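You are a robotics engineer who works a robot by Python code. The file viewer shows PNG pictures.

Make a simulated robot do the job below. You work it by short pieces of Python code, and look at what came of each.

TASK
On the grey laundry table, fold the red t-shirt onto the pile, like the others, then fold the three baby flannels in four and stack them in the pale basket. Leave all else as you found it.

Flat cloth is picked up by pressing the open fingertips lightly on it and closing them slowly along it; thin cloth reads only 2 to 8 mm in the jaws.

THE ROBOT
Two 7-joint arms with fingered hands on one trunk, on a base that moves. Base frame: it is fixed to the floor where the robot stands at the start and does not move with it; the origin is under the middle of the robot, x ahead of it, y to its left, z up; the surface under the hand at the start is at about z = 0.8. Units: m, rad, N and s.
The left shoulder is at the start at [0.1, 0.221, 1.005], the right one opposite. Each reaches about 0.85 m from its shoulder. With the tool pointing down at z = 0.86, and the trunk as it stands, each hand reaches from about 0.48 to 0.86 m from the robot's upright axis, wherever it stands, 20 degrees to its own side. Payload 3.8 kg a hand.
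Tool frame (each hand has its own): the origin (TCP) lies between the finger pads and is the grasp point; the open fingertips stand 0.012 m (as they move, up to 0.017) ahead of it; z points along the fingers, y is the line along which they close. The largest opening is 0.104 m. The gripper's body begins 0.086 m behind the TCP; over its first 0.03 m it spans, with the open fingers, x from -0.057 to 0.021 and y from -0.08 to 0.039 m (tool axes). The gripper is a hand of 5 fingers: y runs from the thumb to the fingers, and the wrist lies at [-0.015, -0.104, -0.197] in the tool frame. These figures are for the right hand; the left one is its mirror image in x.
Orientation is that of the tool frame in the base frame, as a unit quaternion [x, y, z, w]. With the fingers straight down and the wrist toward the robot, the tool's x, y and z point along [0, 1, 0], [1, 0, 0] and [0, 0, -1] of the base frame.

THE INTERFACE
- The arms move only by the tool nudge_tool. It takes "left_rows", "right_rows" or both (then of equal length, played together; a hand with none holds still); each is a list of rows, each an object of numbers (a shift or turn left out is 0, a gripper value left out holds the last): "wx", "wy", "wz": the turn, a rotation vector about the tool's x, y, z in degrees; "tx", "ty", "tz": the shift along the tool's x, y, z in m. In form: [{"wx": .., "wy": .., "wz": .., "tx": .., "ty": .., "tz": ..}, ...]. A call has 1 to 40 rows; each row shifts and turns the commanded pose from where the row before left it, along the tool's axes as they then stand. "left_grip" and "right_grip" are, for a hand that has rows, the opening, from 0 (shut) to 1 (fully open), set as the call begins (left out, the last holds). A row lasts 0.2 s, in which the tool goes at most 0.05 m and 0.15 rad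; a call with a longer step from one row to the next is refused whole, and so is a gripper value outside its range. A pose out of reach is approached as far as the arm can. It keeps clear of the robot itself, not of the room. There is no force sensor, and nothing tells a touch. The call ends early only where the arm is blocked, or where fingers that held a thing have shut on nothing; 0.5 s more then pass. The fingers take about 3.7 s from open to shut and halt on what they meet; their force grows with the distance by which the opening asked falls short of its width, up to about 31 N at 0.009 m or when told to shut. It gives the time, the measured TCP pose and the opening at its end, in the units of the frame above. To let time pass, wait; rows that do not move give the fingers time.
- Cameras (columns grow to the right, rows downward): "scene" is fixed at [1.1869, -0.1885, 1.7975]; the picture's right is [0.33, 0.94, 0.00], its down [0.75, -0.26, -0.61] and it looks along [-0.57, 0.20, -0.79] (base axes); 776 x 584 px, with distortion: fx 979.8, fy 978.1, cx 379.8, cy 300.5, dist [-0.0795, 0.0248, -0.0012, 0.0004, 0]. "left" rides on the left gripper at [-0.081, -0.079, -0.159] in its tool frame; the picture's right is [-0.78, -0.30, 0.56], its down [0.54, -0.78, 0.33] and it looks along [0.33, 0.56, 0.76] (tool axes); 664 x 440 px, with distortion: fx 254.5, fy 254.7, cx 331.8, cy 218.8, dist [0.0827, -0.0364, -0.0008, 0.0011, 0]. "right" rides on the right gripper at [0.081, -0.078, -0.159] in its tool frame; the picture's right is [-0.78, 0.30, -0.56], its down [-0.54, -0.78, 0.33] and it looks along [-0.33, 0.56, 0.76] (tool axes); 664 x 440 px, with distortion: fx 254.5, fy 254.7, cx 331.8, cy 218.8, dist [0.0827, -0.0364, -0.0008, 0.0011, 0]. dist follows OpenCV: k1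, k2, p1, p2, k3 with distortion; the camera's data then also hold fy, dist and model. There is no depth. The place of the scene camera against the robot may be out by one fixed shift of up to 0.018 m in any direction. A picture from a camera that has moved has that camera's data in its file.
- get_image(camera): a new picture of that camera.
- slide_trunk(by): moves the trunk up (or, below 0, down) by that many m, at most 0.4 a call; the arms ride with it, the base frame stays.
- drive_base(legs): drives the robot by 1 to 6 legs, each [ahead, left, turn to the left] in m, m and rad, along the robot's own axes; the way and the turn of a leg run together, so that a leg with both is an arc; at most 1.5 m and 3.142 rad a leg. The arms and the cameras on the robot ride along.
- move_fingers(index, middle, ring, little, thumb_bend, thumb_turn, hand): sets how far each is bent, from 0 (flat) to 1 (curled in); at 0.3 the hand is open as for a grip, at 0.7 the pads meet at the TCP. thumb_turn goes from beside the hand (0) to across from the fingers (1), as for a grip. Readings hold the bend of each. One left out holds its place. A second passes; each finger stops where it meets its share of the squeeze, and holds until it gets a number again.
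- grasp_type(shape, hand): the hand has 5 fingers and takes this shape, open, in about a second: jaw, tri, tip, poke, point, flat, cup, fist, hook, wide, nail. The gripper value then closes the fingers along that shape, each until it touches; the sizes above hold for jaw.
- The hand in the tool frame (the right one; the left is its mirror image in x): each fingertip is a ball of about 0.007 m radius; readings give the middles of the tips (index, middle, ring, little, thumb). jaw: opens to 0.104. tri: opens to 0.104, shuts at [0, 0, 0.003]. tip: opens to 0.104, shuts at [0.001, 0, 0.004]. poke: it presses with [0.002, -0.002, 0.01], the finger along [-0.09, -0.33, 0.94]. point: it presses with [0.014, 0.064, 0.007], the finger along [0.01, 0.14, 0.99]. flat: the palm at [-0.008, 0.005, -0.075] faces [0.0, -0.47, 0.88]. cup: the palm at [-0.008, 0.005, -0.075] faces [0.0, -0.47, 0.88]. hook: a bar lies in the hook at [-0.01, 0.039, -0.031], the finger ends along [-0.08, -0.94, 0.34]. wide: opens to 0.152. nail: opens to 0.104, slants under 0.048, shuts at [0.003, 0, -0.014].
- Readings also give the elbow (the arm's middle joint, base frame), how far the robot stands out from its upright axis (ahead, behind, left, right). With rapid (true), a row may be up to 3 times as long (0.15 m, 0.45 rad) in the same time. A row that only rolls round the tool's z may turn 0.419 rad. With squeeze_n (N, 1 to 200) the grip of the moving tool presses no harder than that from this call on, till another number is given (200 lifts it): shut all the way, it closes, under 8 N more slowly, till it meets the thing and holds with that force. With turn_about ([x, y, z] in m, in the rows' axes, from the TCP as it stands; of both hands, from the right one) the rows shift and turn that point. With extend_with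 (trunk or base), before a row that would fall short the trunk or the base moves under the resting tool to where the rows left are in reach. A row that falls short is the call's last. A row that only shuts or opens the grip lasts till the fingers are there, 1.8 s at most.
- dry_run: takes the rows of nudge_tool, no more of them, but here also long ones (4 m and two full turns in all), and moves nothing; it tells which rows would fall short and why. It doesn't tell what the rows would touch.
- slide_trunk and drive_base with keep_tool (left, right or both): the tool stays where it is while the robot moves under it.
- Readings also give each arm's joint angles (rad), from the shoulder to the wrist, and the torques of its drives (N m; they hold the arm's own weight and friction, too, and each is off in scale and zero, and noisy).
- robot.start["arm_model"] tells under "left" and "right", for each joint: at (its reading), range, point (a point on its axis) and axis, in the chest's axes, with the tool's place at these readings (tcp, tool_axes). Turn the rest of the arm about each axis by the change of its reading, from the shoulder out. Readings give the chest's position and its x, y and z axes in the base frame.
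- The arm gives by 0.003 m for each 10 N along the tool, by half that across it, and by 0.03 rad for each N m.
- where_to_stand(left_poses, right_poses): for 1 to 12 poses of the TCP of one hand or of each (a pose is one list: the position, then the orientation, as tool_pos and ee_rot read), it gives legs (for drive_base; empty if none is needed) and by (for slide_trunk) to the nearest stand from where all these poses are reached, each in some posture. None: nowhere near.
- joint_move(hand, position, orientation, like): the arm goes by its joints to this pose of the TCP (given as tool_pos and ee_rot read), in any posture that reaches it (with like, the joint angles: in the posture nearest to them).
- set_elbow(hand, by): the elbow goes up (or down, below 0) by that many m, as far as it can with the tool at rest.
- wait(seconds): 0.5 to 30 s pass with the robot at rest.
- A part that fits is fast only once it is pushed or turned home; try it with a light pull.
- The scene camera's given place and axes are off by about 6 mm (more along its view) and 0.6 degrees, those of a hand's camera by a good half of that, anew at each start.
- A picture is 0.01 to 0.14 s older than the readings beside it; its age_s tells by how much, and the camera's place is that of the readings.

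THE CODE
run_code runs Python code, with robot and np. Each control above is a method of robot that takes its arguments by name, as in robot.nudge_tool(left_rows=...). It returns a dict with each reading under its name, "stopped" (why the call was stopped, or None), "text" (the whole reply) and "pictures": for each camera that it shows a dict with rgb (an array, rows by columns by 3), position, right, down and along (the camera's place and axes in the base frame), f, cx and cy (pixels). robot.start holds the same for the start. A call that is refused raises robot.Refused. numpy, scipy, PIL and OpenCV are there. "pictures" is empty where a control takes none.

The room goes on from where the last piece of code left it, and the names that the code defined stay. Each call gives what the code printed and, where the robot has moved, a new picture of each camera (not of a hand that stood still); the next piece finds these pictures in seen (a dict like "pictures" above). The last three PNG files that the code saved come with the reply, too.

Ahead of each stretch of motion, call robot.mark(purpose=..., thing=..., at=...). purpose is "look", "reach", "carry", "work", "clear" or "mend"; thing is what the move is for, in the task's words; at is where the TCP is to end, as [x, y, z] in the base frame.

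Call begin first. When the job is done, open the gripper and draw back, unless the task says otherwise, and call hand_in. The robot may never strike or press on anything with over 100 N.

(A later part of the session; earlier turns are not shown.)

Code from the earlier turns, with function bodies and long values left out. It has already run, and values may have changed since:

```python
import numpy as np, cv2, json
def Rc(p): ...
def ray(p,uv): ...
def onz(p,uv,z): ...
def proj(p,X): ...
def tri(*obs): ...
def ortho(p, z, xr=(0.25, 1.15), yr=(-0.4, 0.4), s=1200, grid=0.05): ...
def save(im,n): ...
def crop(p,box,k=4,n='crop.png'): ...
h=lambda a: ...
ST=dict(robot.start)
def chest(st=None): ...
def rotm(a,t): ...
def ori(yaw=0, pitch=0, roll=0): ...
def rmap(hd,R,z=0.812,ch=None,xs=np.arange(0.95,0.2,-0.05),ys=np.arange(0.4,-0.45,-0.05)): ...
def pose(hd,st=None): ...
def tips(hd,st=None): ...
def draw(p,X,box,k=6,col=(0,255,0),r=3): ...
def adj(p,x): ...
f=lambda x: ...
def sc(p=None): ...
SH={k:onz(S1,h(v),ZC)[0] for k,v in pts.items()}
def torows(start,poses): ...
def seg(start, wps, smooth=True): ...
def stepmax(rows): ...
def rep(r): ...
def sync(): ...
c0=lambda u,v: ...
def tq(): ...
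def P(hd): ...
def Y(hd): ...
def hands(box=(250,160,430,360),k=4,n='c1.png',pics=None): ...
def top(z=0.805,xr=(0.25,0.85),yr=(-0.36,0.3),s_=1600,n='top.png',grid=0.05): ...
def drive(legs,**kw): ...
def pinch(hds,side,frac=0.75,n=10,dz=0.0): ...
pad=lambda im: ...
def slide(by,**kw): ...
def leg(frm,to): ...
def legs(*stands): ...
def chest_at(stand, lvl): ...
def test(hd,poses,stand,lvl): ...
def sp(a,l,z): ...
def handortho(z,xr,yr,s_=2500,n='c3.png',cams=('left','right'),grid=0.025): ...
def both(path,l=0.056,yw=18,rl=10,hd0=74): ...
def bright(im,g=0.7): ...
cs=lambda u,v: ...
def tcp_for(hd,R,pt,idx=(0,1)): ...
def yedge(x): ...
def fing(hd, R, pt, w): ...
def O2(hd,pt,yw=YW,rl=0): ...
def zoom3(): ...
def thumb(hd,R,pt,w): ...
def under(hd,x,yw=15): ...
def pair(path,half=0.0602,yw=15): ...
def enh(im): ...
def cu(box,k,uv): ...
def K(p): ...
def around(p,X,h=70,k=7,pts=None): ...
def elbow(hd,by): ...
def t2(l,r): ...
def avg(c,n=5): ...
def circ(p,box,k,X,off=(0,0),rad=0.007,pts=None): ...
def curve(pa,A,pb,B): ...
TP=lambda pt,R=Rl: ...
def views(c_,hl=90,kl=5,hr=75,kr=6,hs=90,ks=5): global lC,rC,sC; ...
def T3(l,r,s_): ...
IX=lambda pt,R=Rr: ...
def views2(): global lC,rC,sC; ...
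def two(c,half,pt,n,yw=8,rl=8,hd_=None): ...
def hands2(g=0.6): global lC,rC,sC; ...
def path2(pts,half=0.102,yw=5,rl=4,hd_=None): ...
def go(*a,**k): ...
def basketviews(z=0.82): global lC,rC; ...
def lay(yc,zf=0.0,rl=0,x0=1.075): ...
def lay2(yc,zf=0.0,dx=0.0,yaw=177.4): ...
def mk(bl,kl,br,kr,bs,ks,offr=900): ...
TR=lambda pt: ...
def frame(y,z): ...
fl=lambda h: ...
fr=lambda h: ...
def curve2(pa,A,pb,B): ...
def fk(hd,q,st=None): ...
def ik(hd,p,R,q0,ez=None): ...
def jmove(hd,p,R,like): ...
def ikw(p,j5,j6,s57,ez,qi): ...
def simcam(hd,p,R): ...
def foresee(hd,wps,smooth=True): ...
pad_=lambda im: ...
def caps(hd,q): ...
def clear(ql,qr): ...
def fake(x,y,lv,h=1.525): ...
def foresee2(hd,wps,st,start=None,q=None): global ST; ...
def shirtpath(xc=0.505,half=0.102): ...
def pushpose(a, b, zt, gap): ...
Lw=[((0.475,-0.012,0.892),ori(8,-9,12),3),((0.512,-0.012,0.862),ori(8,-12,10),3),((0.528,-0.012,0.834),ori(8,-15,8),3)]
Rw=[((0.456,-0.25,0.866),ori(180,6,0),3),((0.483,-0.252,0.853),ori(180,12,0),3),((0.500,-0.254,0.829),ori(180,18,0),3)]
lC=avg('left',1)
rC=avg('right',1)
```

View /workdir/runs/start0/old.txt

```text
   154	if min(dev)>0.0012:
   155	    r=pinch(['left','right'],[1,1]); tq(); hands()
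   156	
   157	#### code22
   158	
   159	robot.mark(purpose='work',thing='red t-shirt, fold the near side in',at=[0.524,-0.04,0.83])
   160	r=go(left=[([0.380,-0.033,0.85],ori(15),3),([0.412,-0.034,0.877],ori(10),3),([0.447,-0.036,0.886],ori(4),3),([0.482,-0.038,0.874],ori(-3),3),([0.510,-0.039,0.85],ori(-9),3),([0.523,-0.040,0.831],ori(-12),3)],
   161	     right=[([0.421,-0.289,0.829],None,3),([0.431,-0.289,0.838],None,3),([0.443,-0.289,0.842],None,3),([0.455,-0.290,0.839],None,3),([0.466,-0.290,0.832],None,3),([0.473,-0.290,0.825],None,3)])
   162	s=top(0.805); crop(s,(50,220,450,480),4,'c2.png'); hands()
   163	
   164	#### code23
   165	
   166	robot.mark(purpose='clear',thing='red t-shirt, near flap',at=[0.61,-0.052,0.83])
   167	r=go(left=[([0.545,-0.042,0.829],None,4),([0.585,-0.047,0.827],None,5)],right=[([0.491,-0.291,0.825],None,4),([0.518,-0.292,0.824],None,5)],lg=0.25,rg=0.25,smooth=False)
   168	s=top(0.805); crop(s,(50,220,450,480),4,'c2.png'); hands(box=(230,160,450,360))
   169	
   170	#### code24
   171	
   172	robot.mark(purpose='mend',thing='red t-shirt, near cuff and near hem corner',at=[0.48,-0.02,0.86])
   173	r=go(left=[([0.588,-0.047,0.862],None,3),([0.54,-0.035,0.875],ori(-18),3),([0.475,-0.018,0.862],ori(-22),3)],
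   174	     right=[([0.518,-0.292,0.855],None,3),([0.49,-0.292,0.866],None,3),([0.455,-0.292,0.862],None,3)],rg=0.016/0.104)
   175	s=top(0.805); crop(s,(50,240,450,490),4,'c2.png'); hands(box=(210,140,450,360))
   176	
   177	#### code25
   178	
   179	robot.mark(purpose='mend',thing='red t-shirt, near cuff and near hem corner',at=[0.595,-0.058,0.827])
   180	r=go(left=[([0.468,-0.032,0.836],ori(-20),3),([0.478,-0.036,0.826],None,2),([0.53,-0.046,0.826],None,5),([0.595,-0.058,0.827],None,6)],
   181	     right=[([0.466,-0.293,0.835],None,3),([0.467,-0.293,0.816],None,4),([0.467,-0.293,0.816],None,2),([0.440,-0.292,0.816],None,7)]); tq()
   182	s=top(0.805); crop(s,(50,240,450,490),4,'c2.png'); hands(box=(210,140,450,360))
   183	
   184	#### code26
   185	
   186	robot.mark(purpose='mend',thing='red t-shirt, near fold',at=[0.585,-0.056,0.89])
   187	r=go(left=[([0.593,-0.058,0.86],None,3),([0.58,-0.055,0.895],None,3)],right=[([0.440,-0.292,0.84],None,3),([0.44,-0.292,0.865],None,3)])
   188	s=top(0.807); crop(s,(50,290,450,490),4,'c2.png')
   189	save(np.hstack([crop(robot.get_image(camera='left')['pictures']['left'],(220,60,480,380),3,None),crop(robot.get_image(camera='right')['pictures']['right'],(30,0,400,320),3,None)]),'c1.png')
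   190	
   191	#### code28
   192	
   193	robot.mark(purpose='mend',thing='red t-shirt, near hem corner',at=[0.481,-0.286,0.830])
   194	Rw=[([0.446,-0.282,0.850],ori(-10,40),6),([0.464,-0.283,0.835],None,3),([0.481,-0.286,0.830],None,3)]
   195	d=go(right=Rw+[([0.44,-0.275,0.864],ori(-12,10),6),([0.49,-0.288,0.824],ori(-14,-25),6)],dry=True)
   196	if 'every row is in reach' in d['text']:
   197	    r=go(right=Rw); tq(); print(ST['right_elbow'])
   198	    s=sc(); r_=robot.get_image(camera='right')['pictures']['right']
   199	    save(np.hstack([pad(crop(s,(60,310,180,410),8,None)),pad(crop(r_,(260,210,380,320),8,None))]),'c1.png')
   200	
   201	#### code29
   202	
   203	r=go(right=[([0.486,-0.287,0.8295],None,2),([0.486,-0.287,0.8295],None,3)],rg=0,smooth=False)
   204	r_=robot.get_image(camera='right')['pictures']['right']; a=crop(r_,(260,210,380,320),8,None)
   205	r=go(right=[([0.468,-0.282,0.846],ori(-11,30),3),([0.448,-0.277,0.858],ori(-12,15),4)])
   206	s=sc(); r_=robot.get_image(camera='right')['pictures']['right']
   207	save(np.hstack([a,crop(r_,(220,190,380,300+26),8,None)[:880]]),'c1.png'); crop(s,(40,280,280,480),6,'c2.png');
   208	
   209	#### code30
   210	
   211	r=go(right=[([0.425,-0.273,0.868],ori(-13,18),3),([0.402,-0.268,0.866],ori(-13,22),3)])
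   212	s=sc(); r_=robot.get_image(camera='right')['pictures']['right']
   213	crop(r_,(140,120,400,340),5,'c3.png'); crop(s,(40,280,280,480),6,'c4.png');
   214	
   215	#### code31
   216	
   217	r=go(right=[([0.412,-0.270,0.850],ori(-13,18),2),([0.438,-0.276,0.852],ori(-14,2),3),([0.467,-0.284,0.843],ori(-14,-15),3),([0.487,-0.289,0.828],ori(-14,-30),3)])
   218	s=top(0.806); r_=robot.get_image(camera='right')['pictures']['right']
   219	crop(r_,(140,120,400,340),5,'c3.png'); crop(s,(40,280,280,480),6,'c4.png');
   220	
   221	#### code32
   222	
   223	RA=robot.get_image(camera='right')['pictures']['right']
   224	r=go(right=[([0.494,-0.293,0.826],None,2)])
   225	robot.mark(purpose='clear',thing='red t-shirt',at=[0.45,-0.29,0.96])
   226	r=go(right=[([0.496,-0.293,0.829],None,3),([0.506,-0.295,0.85],ori(-14,-25),3),([0.49,-0.295,0.91],ori(-5,-10),4),([0.45,-0.29,0.96],ori(0,0),4)],
   227	     left=[([0.58,-0.055,0.895],None,3),([0.55,-0.02,0.93],ori(-20),5),([0.46,0.06,0.97],ori(-20),6)],rg=0.2)
   228	s=top(0.806); RB=robot.get_image(camera='right')['pictures']['right']
   229	save(np.hstack([ortho(p,0.0,(-1.0,1.8),(-2.0,0.2),330,0.25) for p in (RA,RB)]),'c3.png')
   230	im=Image.fromarray(RA['rgb']); im.resize((1328,880),Image.BICUBIC).save('c4.png')
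   231	print(ST['stands out'])
   232	
   233	#### code34
   234	
   235	robot.mark(purpose='reach',thing='red t-shirt, shoulders, from the long side of the table',at=[0.57,0.03,0.95])
   236	def slide(by,**kw):
   237	    r=robot.slide_trunk(by=by,**kw); ST.update({k:v for k,v in r.items() if k!='pictures'}); sync(); rep(r)
   238	    print(' chest',ST['chest position'],ST['chest axes'],ST['trunk travel left (down, up)'],ST['stands out'])
   239	    if r['stopped']: print(r['text'][:700])
   240	    return r
   241	def leg(frm,to):
   242	    x,y,a=frm; th=to[2]-a; D=Rot.from_euler('z',-a).as_matrix()[:2,:2]@(np.array(to[:2])-[x,y])
   243	    if abs(th)>1e-4:
   244	        V=np.array([[np.sin(th),-(1-np.cos(th))],[1-np.cos(th),np.sin(th)]])/th; D=np.linalg.solve(V,D)
   245	    return [float(D[0]),float(D[1]),float(th)]
   246	def legs(*stands):
   247	    cur=ST['robot x, y, heading']; out=[]
   248	    for s_ in stands: out.append(leg(cur,s_)); cur=s_
   249	    return out
   250	CH={0.0:chest(robot.start)}
   251	r=slide(0.10)
   252	L=legs((-0.115,-0.31,0.0),(0.23,-0.675,np.radians(87)),(0.47,-0.66,np.radians(87)))
   253	print(np.round(L,3))
   254	r=drive(L); print(ST['stands out'],ST['chest position'],ST['chest axes'])
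   255	
   256	#### code36
   257	
   258	av=np.array([0.276,0.961,0]); lv=np.array([0.961,-0.276,0]); Z=np.array([0,0,1.])
   259	shc=np.array([0.619,0.043,0])   # middle between the shoulder corners
   260	def sp(a,l,z): return shc+a*av+l*lv+z*Z
   261	OL=ori(74-18,0,-10); OR=ori(74+18,0,10)
   262	robot.mark(purpose='reach',thing='red t-shirt, both shoulders',at=sp(-0.008,-0.058,0.82).tolist())
   263	Lw=[(sp(-0.06,-0.11,0.94),ori(60,0,-7),6),(sp(-0.012,-0.060,0.865),OL,5),(sp(-0.008,-0.058,0.845),None,2)]
   264	Rw=[(sp(-0.05,0.11,0.94),ori(90,0,7),6),(sp(-0.012,0.060,0.865),OR,5),(sp(-0.008,0.058,0.845),None,2)]
   265	d=go(left=Lw+[(sp(-0.008,-0.058,0.815),None,2)],right=Rw+[(sp(-0.008,0.058,0.815),None,2)],dry=True)
   266	if 'every row is in reach' in d['text']:
   267	    r=go(left=Lw,right=Rw,lg=0.028/0.104,rg=0.028/0.104)
   268	    def handortho(z,xr,yr,s_=2500,n='c3.png',cams=('left','right'),grid=0.025):
   269	        ims=[]
   270	        for c in cams:
   271	            p=sc() if c=='scene' else robot.get_image(camera=c)['pictures'][c]
   272	            im=ortho(p,z,xr,yr,s_,grid)
   273	            for hd in('left','right'):
   274	                for t in tips(hd): cv2.circle(im,(int((yr[1]-t[1])*s_),int((xr[1]-t[0])*s_)),int(0.007*s_),(0,255,0) if hd=='left' else (0,0,255),1)
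   275	            ims.append(im)
   276	        save(np.hstack(ims),n)
   277	    handortho(0.807,(0.49,0.75),(-0.08,0.12),cams=('left','right','scene'))
   278	
   279	#### code37
   280	
   281	r=drive([[0.05,-0.02,0]])
   282	def handortho(z,xr,yr,s_=2500,n='c3.png',cams=('left','right'),grid=0.025):
   283	    ims=[]
   284	    for c in cams:
   285	        p=sc() if c=='scene' else robot.get_image(camera=c)['pictures'][c]
   286	        im=ortho(p,z,xr,yr,s_,grid)
   287	        for hd in('left','right'):
   288	            for t in tips(hd): cv2.circle(im,(int((yr[1]-t[1])*s_),int((xr[1]-t[0])*s_)),int(0.007*s_),(0,255,0) if hd=='left' else (0,0,255),1)
   289	        ims.append(im)
   290	    save(np.hstack(ims),n)
   291	Lw=[(sp(-0.05,-0.10,0.94),ori(60,0,-7),5),(sp(-0.012,-0.060,0.865),OL,4),(sp(-0.008,-0.058,0.845),None,2)]
   292	Rw=[(sp(-0.04,0.11,0.94),ori(90,0,7),5),(sp(-0.012,0.060,0.865),OR,4),(sp(-0.008,0.058,0.845),None,2)]
   293	d=go(left=Lw+[(sp(-0.008,-0.058,0.815),None,2)],right=Rw+[(sp(-0.008,0.058,0.815),None,2)],dry=True)
   294	if 'every row is in reach' in d['text']:
   295	    r=go(left=Lw,right=Rw,lg=0.028/0.104,rg=0.028/0.104)
   296	    handortho(0.807,(0.49,0.75),(-0.08,0.12),cams=('left','right','scene'))
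   297	
   298	#### code38
   299	
   300	r=go(left=[(sp(-0.016,-0.055,0.826),None,3),(sp(-0.016,-0.055,0.8155),None,3)],right=[(sp(-0.015,0.054,0.826),None,3),(sp(-0.015,0.054,0.8155),None,3)]); tq()
   301	hands(n='c2.png')
   302	dev=[pose(hd)[0][2]-CMD[hd][0][2] for hd in('left','right')]
   303	if min(dev)>0.0008:
   304	    r=pinch(['left','right'],[-1,-1],frac=0.5); tq(); hands(box=(150,100,450,360),k=3)
   305	
   306	#### code39
   307	
   308	pl=P('left')-0.008*Y('left'); pl[2]=0.8135
   309	pr=P('right')-0.007*Y('right'); pr[2]=0.815
   310	r=go(left=[(pl,None,4),(pl,None,3)],right=[(pr,None,4),(pr,None,3)],lg=0,rg=0,smooth=False); tq(); hands(box=(150,100,450,360),k=3)
   311	
   312	#### code40
   313	
   314	robot.mark(purpose='work',thing='red t-shirt, fold the collar end over to the hem',at=[0.46,-0.29,0.84])
   315	def both(path,l=0.056,yw=18,rl=10,hd0=74):
   316	    Lw=[(sp(a,-l+dl,z),ori(hd0-yw,pt,-rl),n) for a,dl,z,pt,n in path]; Rw=[(sp(a,l+dl,z),ori(hd0+yw,pt,rl),n) for a,dl,z,pt,n in path]
   317	    return dict(left=Lw,right=Rw)
   318	r=go(**both([(-0.030,0,0.85,0,3),(-0.055,0,0.90,3,3),(-0.085,0,0.935,6,3)]))
   319	hands(box=(100,60,500,440),k=2); s=sc(); crop(s,(40,250,480,500),3,'c2.png');
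   320	
   321	#### code41
   322	
   323	r=go(**both([(-0.108,0,0.949,10,2)]))
   324	x,y,a=ST['robot x, y, heading']
   325	r=drive(legs((x-0.155*av[0],y-0.155*av[1],a)))
   326	for hd in('left','right'): d_=P(hd)-shc; print(hd,d_@av,d_@lv)
   327	print(ST['stands out'])
   328	hands(box=(60,60,600,440),k=2,n='c5.png'); s=top(0.806,(0.35,0.75),(-0.4,0.05),2000)
   329	
   330	#### code42
   331	
   332	w=both([(-0.305,0,0.925,18,3),(-0.342,0,0.882,27,3),(-0.358,0,0.842,35,4)],l=0.057,yw=14,rl=8)
   333	d=go(**w,dry=True)
   334	if 'every row is in reach' in d['text']:
   335	    r=go(**w)
   336	    hands(box=(100,60,540,440),k=2,n='c5.png'); s=top(0.815,(0.35,0.75),(-0.4,-0.05),2400)
   337	
   338	#### code43
   339	
   340	robot.mark(purpose='clear',thing='red t-shirt, shoulders',at=sp(-0.41,-0.057,0.836).tolist())
   341	r=go(**both([(-0.374,0,0.838,26,5),(-0.392,0,0.836,18,3),(-0.412,0,0.835,14,3)],l=0.057,yw=16,rl=8),lg=0.25,rg=0.25,smooth=False)
   342	hands(box=(130,120,530,380),k=2,n='c5.png'); s=top(0.815,(0.35,0.75),(-0.4,-0.05),2400); crop(s,(30,300,260,490),6,'c2.png');
   343	
   344	#### code47
   345	
   346	robot.mark(purpose='reach',thing='red t-shirt, folded bundle',at=[0.467,-0.285,0.825])
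   347	r=slide(0.05)
   348	x,y,a=ST['robot x, y, heading']; cp=np.array(ST['chest position']); CHL[0.15]=(float((cp[:2]-[x,y])@[np.cos(a),np.sin(a)]),cp[2],float(np.arcsin(-ST['chest axes'][0][2]))); print(CHL)
   349	OL=ori(74-18,0,-8); OR=ori(74+18,0,8)
   350	def tcp_for(hd,R,pt,idx=(0,1)):
   351	    t=np.array(ST[hd+'_fingertips'])[list(idx)].mean(0); return np.array(pt,float)-R@t
   352	pl=tcp_for('left',OL,[0.478,-0.264,0.82]); pr=tcp_for('right',OR,[0.574,-0.294,0.82]); print(pl,pr)
   353	Lw=[([pl[0],pl[1],0.875],OL,4),([pl[0],pl[1],0.84],None,3),([pl[0],pl[1],0.825],None,3)]
   354	Rw=[([pr[0],pr[1],0.875],OR,4),([pr[0],pr[1],0.84],None,3),([pr[0],pr[1],0.825],None,3)]
   355	d=go(left=Lw,right=Rw,dry=True)
   356	if 'every row is in reach' in d['text']:
   357	    r=go(left=Lw,right=Rw); tq()
   358	    hands(box=(130,120,530,380),k=2,n='c5.png'); s=top(0.815,(0.35,0.75),(-0.4,-0.05),2400)
   359	
   360	#### code48
   361	
   362	robot.mark(purpose='work',thing='red t-shirt, slide the open end over the table edge',at=[0.47,-0.333,0.824])
   363	OL=ori(87-18,0,-8); OR=ori(87+18,0,8)
   364	pl=tcp_for('left',OL,[0.476,-0.313,0.82]); pr=tcp_for('right',OR,[0.576,-0.319,0.82])
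   365	Lw=[([pl[0],pl[1],0.824],OL,9)]; Rw=[([pr[0],pr[1],0.824],OR,9)]
   366	d=go(left=Lw,right=Rw,dry=True)
   367	if 'every row is in reach' in d['text']:
   368	    r=go(left=Lw,right=Rw); tq()
   369	    hands(box=(130,120,530,380),k=2,n='c5.png'); s=top(0.808,(0.35,0.75),(-0.4,-0.05),2400)
   370	
   371	#### code49
   372	
   373	def yedge(x): return -0.317-0.0455*(x-0.25)
   374	def fing(hd,R,pt,w):  # TCP that puts the fingers' tip middle at pt, for opening w
   375	    return np.array(pt,float)-R@np.array([0,w/2+0.007,0.0035])
   376	PT=55; YW=22
   377	def O2(hd,pt,yw=YW,rl=0): sg=1 if hd=='right' else -1; return ori(87.4+sg*yw,pt,sg*rl)
   378	W={}
   379	for hd,x in(('left',0.468),('right',0.577)):
   380	    ye=yedge(x); Rf=O2(hd,PT)
   381	    end=np.array([x,ye-0.0035,0.810])-Rf@np.array([0,0,0.003])
   382	    fp=end+Rf@np.array([0,0.042,0.0035])
   383	    W[hd]=[(fing(hd,O2(hd,5,19,6),[fp[0],ye+0.016,0.836],0.04),O2(hd,5,19,6),3),
   384	           (fing(hd,O2(hd,20,20,4),[fp[0],ye+0.019,0.843],0.068),O2(hd,20,20,4),4),
   385	           (fing(hd,O2(hd,38,21,2),fp,0.07),O2(hd,38,21,2),3),(end,Rf,3)]
   386	    print(hd,end.round(3),fp.round(3),(end+Rf@np.array([0,-0.042,0.003])).round(3))
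   387	d=go(**W,dry=True)
   388	if 'every row is in reach' in d['text']:
   389	    r=go(left=[(P('left')+[0,-0.009,0],None,2)],right=[(P('right')+[0,-0.004,0],None,2)])
   390	    robot.mark(purpose='reach',thing='red t-shirt, all layers of the open end',at=W['left'][-1][0].tolist())
   391	    r=go(**W,lg=0.07/0.104,rg=0.07/0.104); tq()
   392	    hands(box=(130,100,530,400),k=2,n='c5.png'); s=top(0.808,(0.35,0.75),(-0.42,-0.1),2400)
   393	
   394	#### code51
   395	
   396	pl,pr=P('left'),P('right')
   397	r=go(left=[(pl+[0.002,0.003,-0.002],O2('left',55,19),4),(pl+[-0.009,0.001,0],O2('left',55,17),5),(pl+[-0.009,0.001,0],None,4)],
   398	     right=[(pr+[-0.001,0.004,-0.003],O2('right',55,19),4),(pr+[0.011,0.001,0],O2('right',55,17),5),(pr+[0.011,0.001,0],None,4)],lg=0,rg=0,smooth=False); tq()
   399	def zoom3():
   400	    l_=robot.get_image(camera='left')['pictures']['left']; r_=robot.get_image(camera='right')['pictures']['right']
   401	    save(np.hstack([bright(crop(l_,(270,130,550,370),3,None),0.6),bright(crop(r_,(120,130,400,370),3,None),0.6)]),'c1.png')
   402	zoom3(); s=top(0.812,(0.35,0.75),(-0.42,-0.1),2400)
   403	
[557 lines total]
```

```python
s=top(0.805,(0.25,0.85),(-0.36,0.3),1600)
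save(s['rgb'],'c1.png')
l_=robot.get_image(camera='left')['pictures']['left']; r_=robot.get_image(camera='right')['pictures']['right']
save(np.hstack([bright(l_['rgb'],0.7),bright(r_['rgb'],0.7)]),'c2.png')
print(ST['left_gripper_width'],ST['right_gripper_width'],ST['left_joint angles'],ST['right_joint angles'],ST['left_elbow'],ST['right_elbow'])
print(SH)
```

```text
0.0008 0.0 [1.529, 0.194, -1.138, 0.974, 1.3, -1.354, -0.766] [1.281, 0.817, -1.297, 2.026, 1.752, -0.794, -0.677] [0.2811, -0.2923, 1.0141] [0.942, -0.411, 0.9769]
{'far_hem': array([ 0.68061338, -0.32492725,  0.799     ]), 'near_hem': array([ 0.37702676, -0.30937101,  0.799     ]), 'far_pit': array([ 0.69447489, -0.0871731 ,  0.799     ]), 'near_pit': array([ 0.38772812, -0.07393187,  0.799     ]), 'far_sl_lo': array([ 0.72913008, -0.10469321,  0.799     ]), 'far_sl_top': array([ 0.78618172, -0.02140878,  0.799     ]), 'near_sl_lo': array([ 0.35039106, -0.08736057,  0.799     ]), 'near_sl_top': array([ 0.30351542, -0.00222376,  0.799     ]), 'far_sh': array([0.67508012, 0.04858491, 0.799     ]), 'near_sh': array([0.41839202, 0.05693968, 0.799     ]), 'far_neck': array([0.59856356, 0.08883397, 0.799     ]), 'near_neck': array([0.4992278 , 0.09318427, 0.799     ]), 'tab_near_r': array([ 0.24966633, -0.3172454 ,  0.799     ]), 'tab_r': array([ 0.73419922, -0.33947658,  0.799     ]), 'tab_near_l': array([0.28205487, 0.27680862, 0.799     ])}
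at 464 s; pictures: top.png, c1.png, c2.png
```

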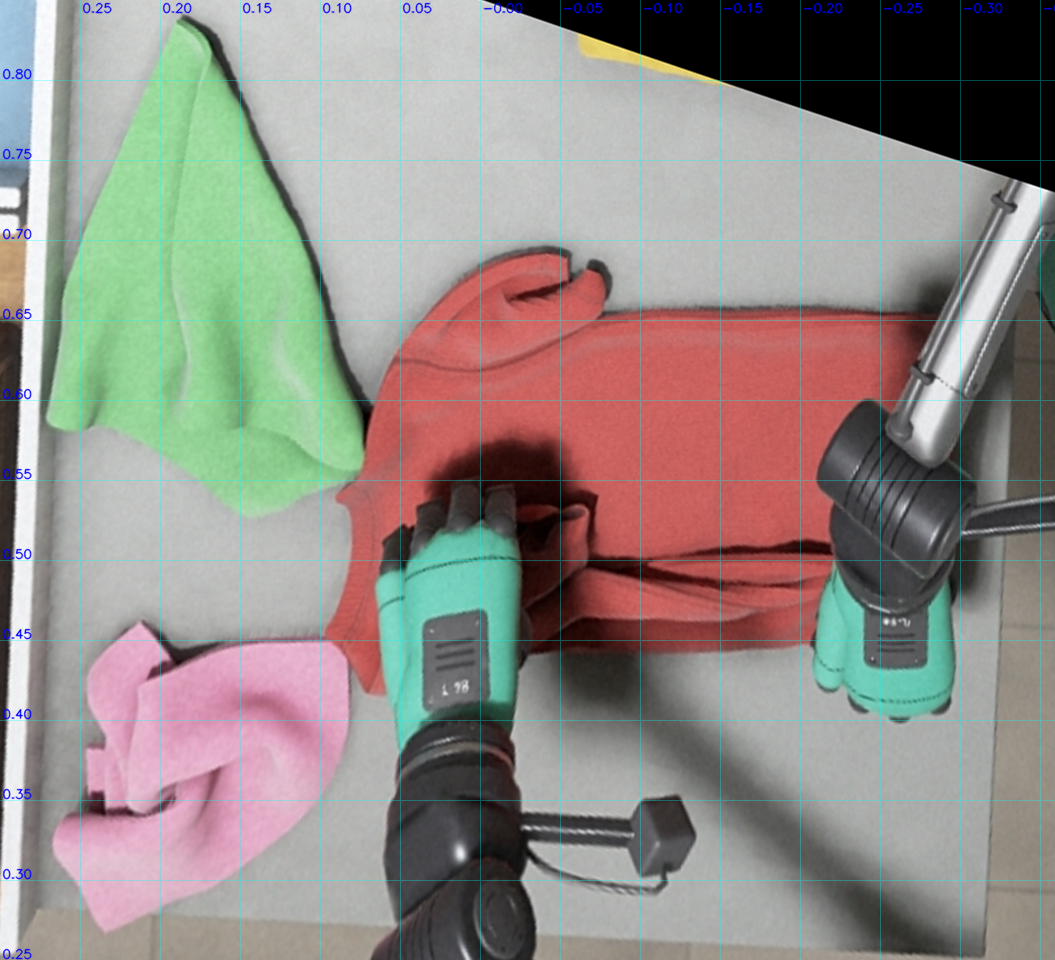

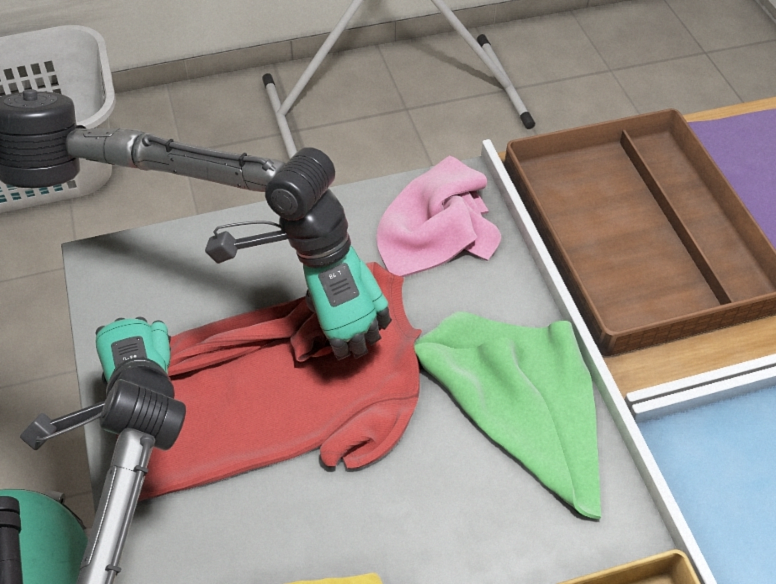

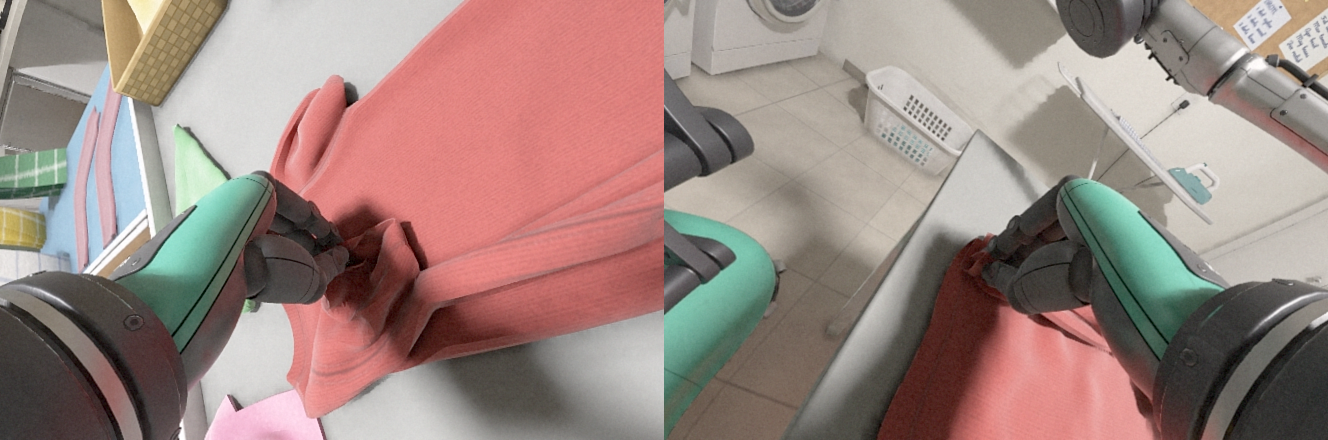

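```python
l_=avg('left',3); r_=avg('right',3)
save(bright(crop(l_,(260,170,560,440),4,None),0.55),'c1.png')
save(bright(crop(r_,(220,190,480,440),4,None),0.55),'c2.png')
s=sc(); save(bright(crop(s,(70,250,440,510),3,None),0.7),'c3.png')
print(tips('left').round(3),tips('right').round(3))
```

```text
[[ 0.541 -0.015  0.824]
 [ 0.528 -0.002  0.835]
 [ 0.527  0.015  0.837]
 [ 0.533  0.027  0.85 ]
 [ 0.532 -0.018  0.833]] [[ 0.494 -0.26   0.823]
 [ 0.498 -0.241  0.824]
 [ 0.501 -0.226  0.826]
 [ 0.502 -0.211  0.839]
 [ 0.504 -0.255  0.824]]
at 464 s; pictures: c1.png, c2.png, c3.png
```

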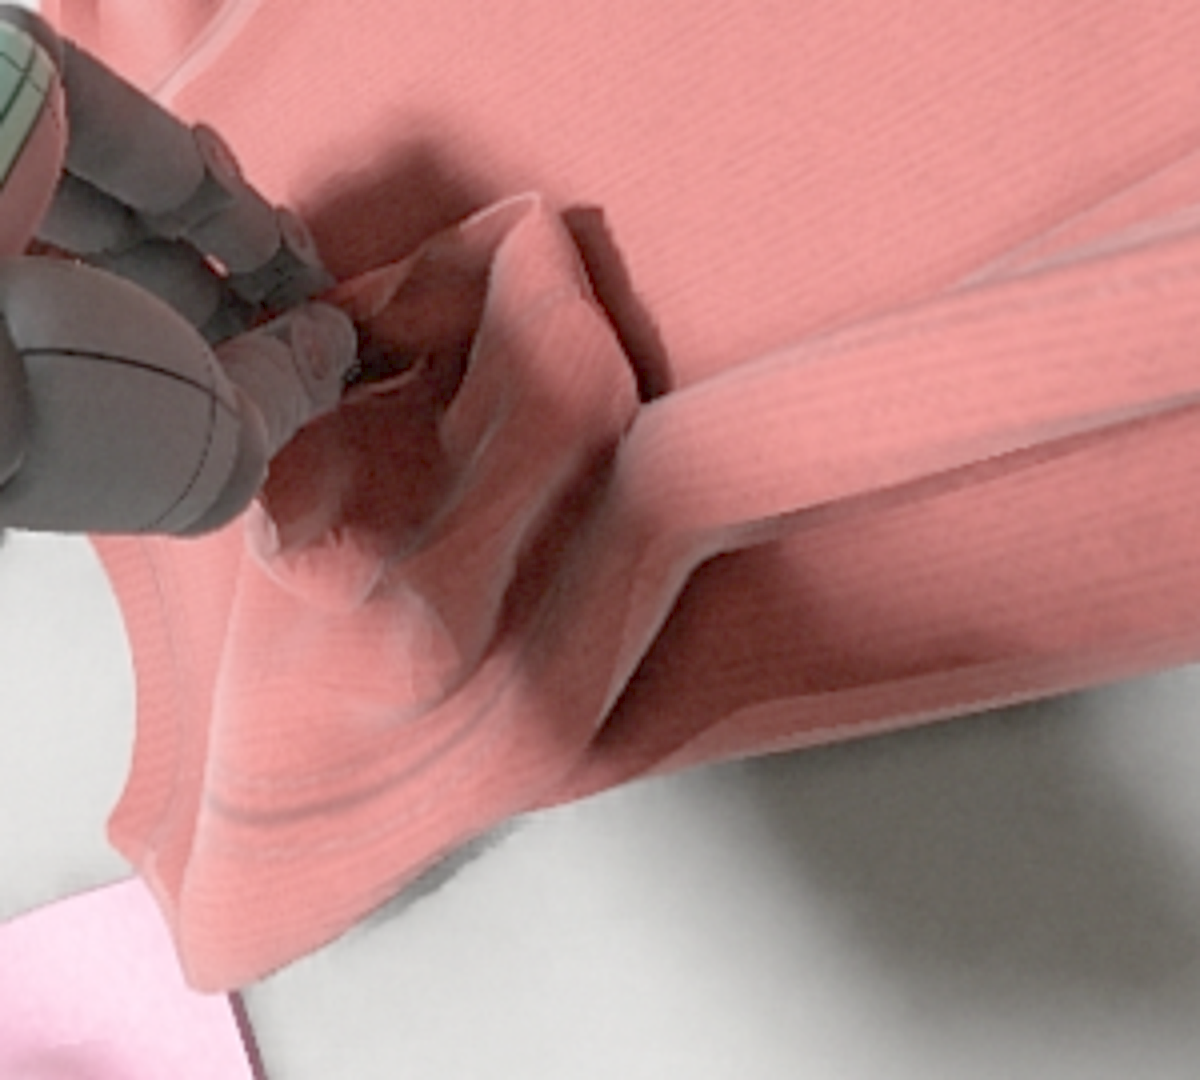

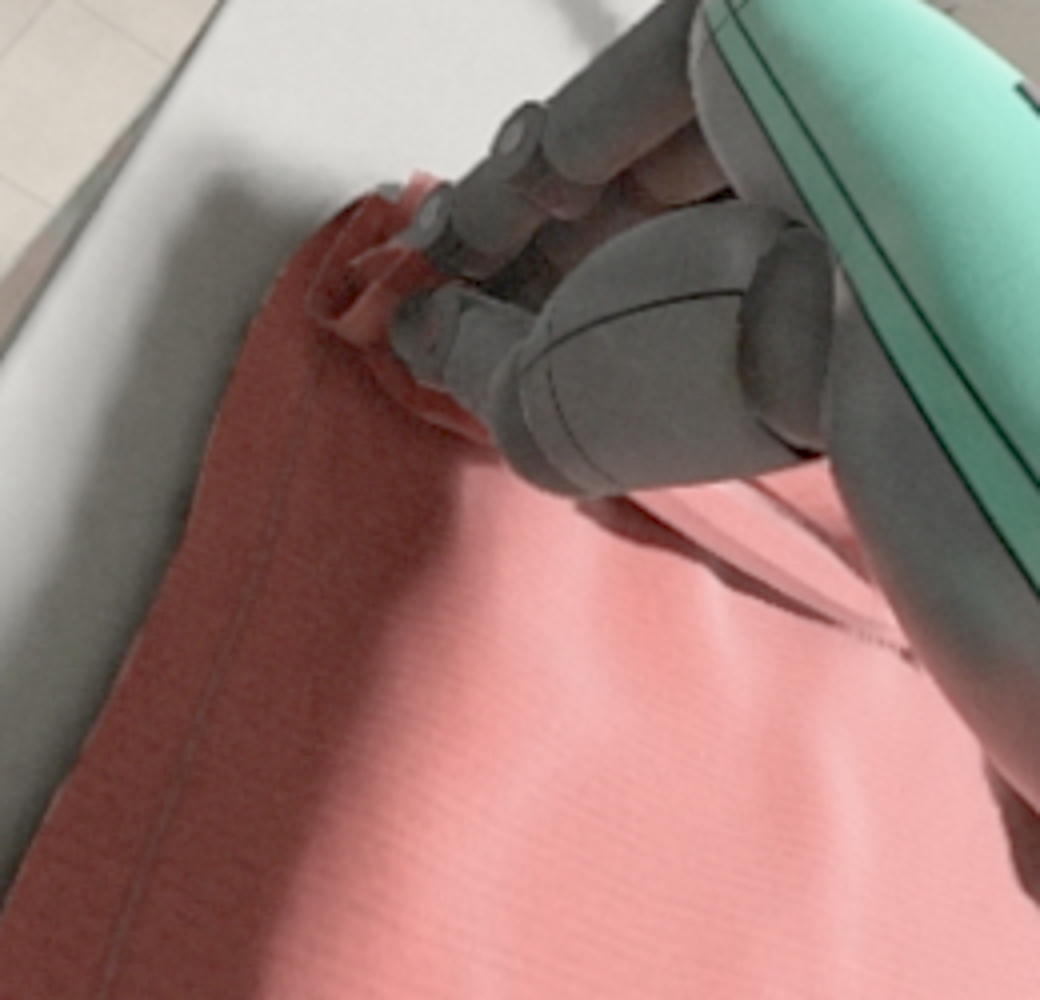

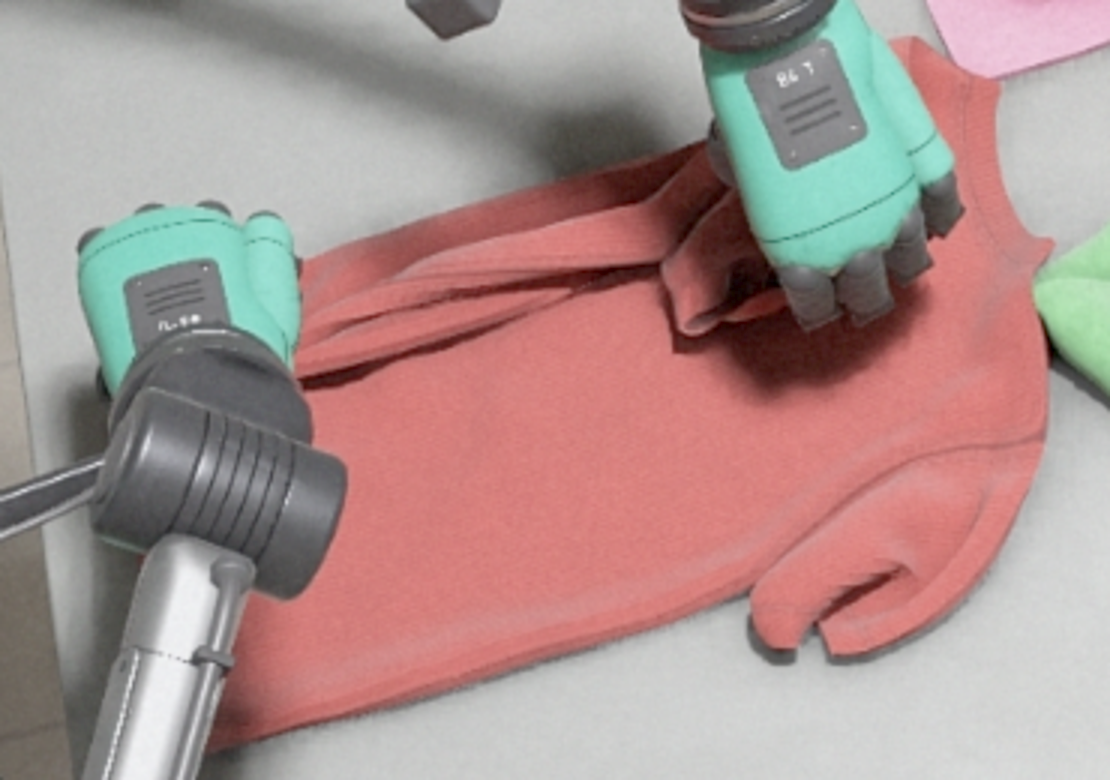

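```python
np.set_printoptions(linewidth=170,precision=3,suppress=True)
Lw=[([0.545,-0.015,0.831],None,5),([0.556,-0.02,0.845],None,2),([0.555,-0.04,0.885],ori(8,-8,5),3),([0.54,-0.12,0.915],ori(4,0,2),4),([0.585,-0.245,0.90],ori(0,0,0),5),([0.645,-0.272,0.86],ori(-3,0,0),4),([0.651,-0.272,0.838],None,2)]
Rw=[([0.513,-0.255,0.827],None,5),([0.520,-0.255,0.845],None,2),([0.56,-0.25,0.89],ori(175,12,0),3),([0.67,-0.19,0.92],ori(158,5,0),4),([0.70,-0.09,0.90],ori(140,0,0),5),([0.69,-0.058,0.865],ori(130,0,0),4),([0.688,-0.055,0.845],None,2)]
FL=foresee('left',Lw); FR=foresee('right',Rw)
print(FL[::2]); print(FR[::2])
print([np.round(clear(a[4:],b[4:]),3) if not isinstance(clear(a[4:],b[4:]),tuple) else clear(a[4:],b[4:]) for a,b in zip(FL[::2],FR[::2])])
save(bright(crop(l_,(250,50,400,220),6,None),0.6),'c1.png')
save(bright(crop(avg('scene',3),(300,380,440,490),8,None),0.7),'c2.png')
```

```text
[[ 0.284 -0.292  1.014  0.     1.531  0.184 -1.14   0.962  1.297 -1.349 -0.766]
 [ 0.289 -0.291  1.014  0.     1.531  0.168 -1.143  0.952  1.293 -1.344 -0.76 ]
 [ 0.294 -0.291  1.014  0.     1.534  0.15  -1.147  0.942  1.289 -1.341 -0.75 ]
 [ 0.299 -0.29   1.02   0.     1.554  0.134 -1.146  0.954  1.289 -1.36  -0.719]
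 [ 0.279 -0.291  1.02   0.     1.547  0.2   -1.089  1.06   1.343 -1.381 -0.676]
 [ 0.253 -0.295  1.014  0.     1.516  0.286 -1.034  1.218  1.398 -1.4   -0.622]
 [ 0.216 -0.307  1.     0.     1.45   0.414 -0.978  1.464  1.461 -1.411 -0.544]
 [ 0.191 -0.32   0.987  0.     1.383  0.499 -0.953  1.678  1.489 -1.4   -0.453]
 [ 0.184 -0.327  0.976  0.     1.337  0.525 -0.974  1.877  1.461 -1.386 -0.312]
 [ 0.194 -0.327  0.968  0.     1.315  0.493 -1.015  1.97   1.417 -1.371 -0.214]
 [ 0.217 -0.322  0.96   0.     1.305  0.41  -1.08   1.958  1.346 -1.34  -0.174]
 [ 0.238 -0.32   0.95   0.     1.285  0.341 -1.139  1.91   1.291 -1.301 -0.182]
 [ 0.24  -0.324  0.942  0.     1.255  0.332 -1.171  1.887  1.254 -1.264 -0.199]]
[[ 0.943 -0.412  0.977  0.     1.28   0.821 -1.294  2.029  1.757 -0.794 -0.681]
 [ 0.946 -0.415  0.977  0.     1.274  0.836 -1.29   2.034  1.768 -0.795 -0.697]
 [ 0.95  -0.419  0.978  0.     1.268  0.854 -1.283  2.039  1.782 -0.799 -0.714]
 [ 0.955 -0.421  0.986  0.     1.292  0.878 -1.257  2.061  1.813 -0.827 -0.701]
 [ 0.967 -0.425  1.008  0.     1.381  0.937 -1.233  2.117  1.793 -0.898 -0.56 ]
 [ 0.985 -0.444  1.029  0.     1.443  1.039 -1.195  2.147  1.808 -0.968 -0.472]
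 [ 1.    -0.467  1.045  0.     1.487  1.141 -1.158  2.072  1.845 -1.049 -0.465]
 [ 0.997 -0.459  1.048  0.     1.525  1.114 -1.172  1.963  1.779 -1.089 -0.39 ]
 [ 0.983 -0.437  1.047  0.     1.554  1.028 -1.204  1.811  1.694 -1.105 -0.321]
 [ 0.969 -0.417  1.046  0.     1.579  0.945 -1.241  1.696  1.596 -1.105 -0.219]
 [ 0.959 -0.406  1.041  0.     1.572  0.895 -1.269  1.641  1.519 -1.064 -0.131]
 [ 0.953 -0.4    1.036  0.     1.555  0.863 -1.299  1.622  1.429 -1.02  -0.016]
 [ 0.95  -0.399  1.028  0.     1.527  0.85  -1.315  1.602  1.41  -0.983 -0.023]]
[np.float64(0.073), np.float64(0.071), np.float64(0.069), np.float64(0.062), np.float64(0.063), np.float64(0.07), np.float64(0.051), np.float64(0.032), np.float64(0.05), np.float64(0.074), np.float64(0.053), np.float64(0.04), np.float64(0.039)]
at 464 s; pictures: c1.png, c2.png
```

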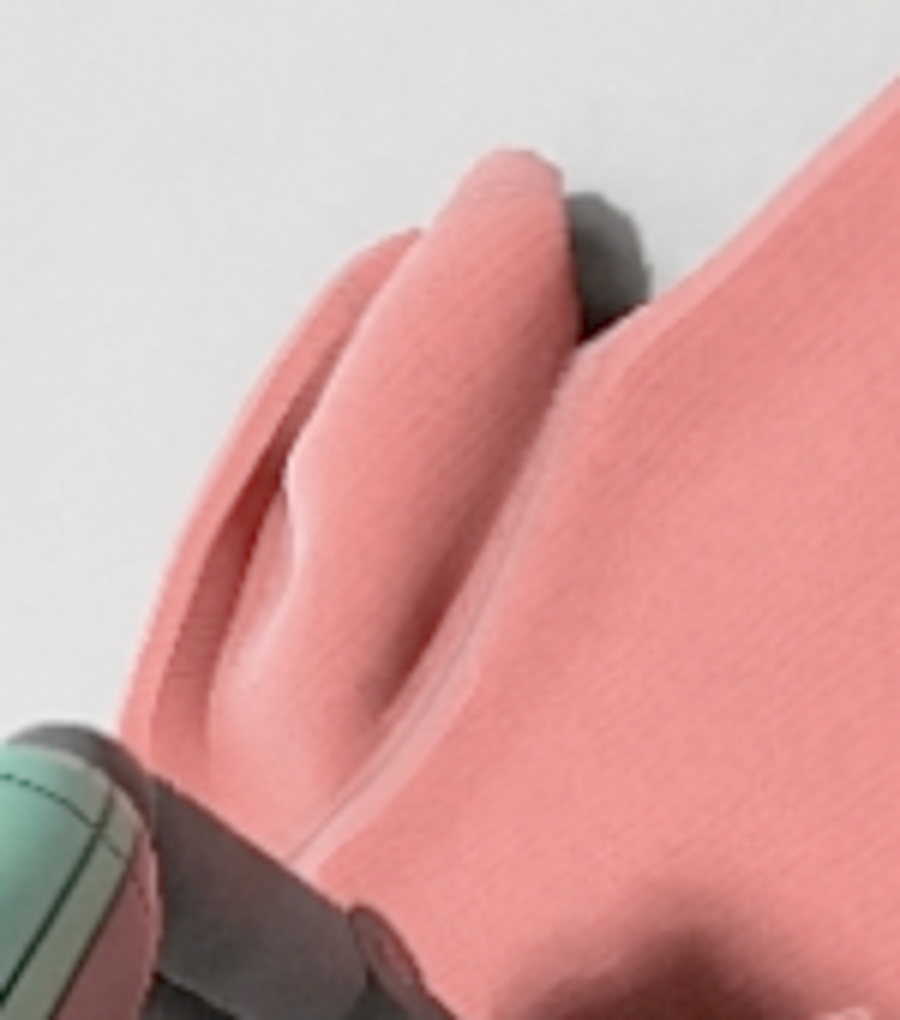

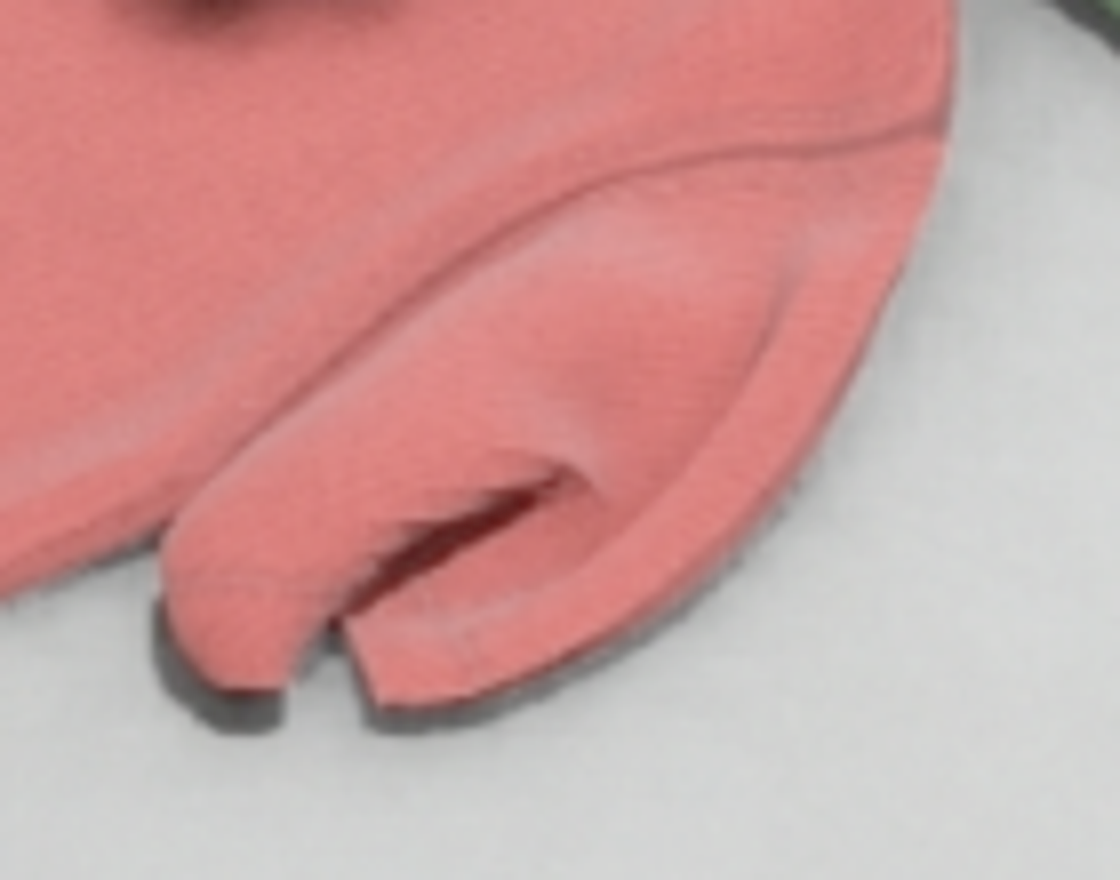

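```python
robot.mark(purpose='clear',thing='red t-shirt, left flap',at=[0.555,-0.04,0.885])
Lw=[([0.546,-0.015,0.830],None,5),([0.560,-0.02,0.836],None,2),([0.562,-0.03,0.86],None,2),([0.555,-0.05,0.89],ori(8,-8,5),2)]
Rw=[([0.513,-0.255,0.826],None,5),([0.524,-0.255,0.832],None,2),([0.535,-0.254,0.858],None,2),([0.57,-0.25,0.89],ori(178,12,0),2)]
d=go(left=Lw,right=Rw,dry=True)
if 'every row is in reach' in d['text']:
    r=go(left=Lw,right=Rw,lg=0.027/0.104,rg=0.03/0.104)
    s=top(0.805,(0.35,0.75),(-0.36,0.15),2000)
    l_=avg('left',2); r_=avg('right',2)
    save(np.hstack([bright(crop(l_,(240,100,664,440),2,None),0.6),bright(crop(r_,(100,100,524,440),2,None),0.6)]),'c1.png')
```

```text
{'left_rows': array([0.02 , 0.066]), 'right_rows': array([0.027, 0.055])}
every row is in reach
left fingertips at the last pose, as now bent (base frame): [[0.57, -0.054, 0.882], [0.555, -0.04, 0.891], [0.554, -0.023, 0.892], [0.557, -0.01, 0.905], [0.56, -0.056, 0.89]]
right fingertips at the last pose, as now bent (base frame): [[0.563, -0.256, 0.885], [0.568, -0.237, 0.885], [0.572, -0.222, 0.887], [0.572, -0.207, 0.901], [0.574, -0.25, 0.886]]
t 467.0 stopped None base [0.5114, -0.6606, 1.525]
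  left [ 0.555 -0.051  0.89 ] dev mm [ 0.  -0.5 -0.4] deg [-0.1  0.3 -0.1] w 0.0268 [0.6, 0.6, 0.6, 0.6, 0.6, 1.0]
  right [ 0.571 -0.25   0.888] dev mm [ 0.8  0.  -1.6] deg [-0.2  0.   0.1] w 0.0298 [0.58, 0.58, 0.58, 0.59, 0.58, 1.0]
at 467 s; pictures: scene, right, left, top.png, c1.png
```

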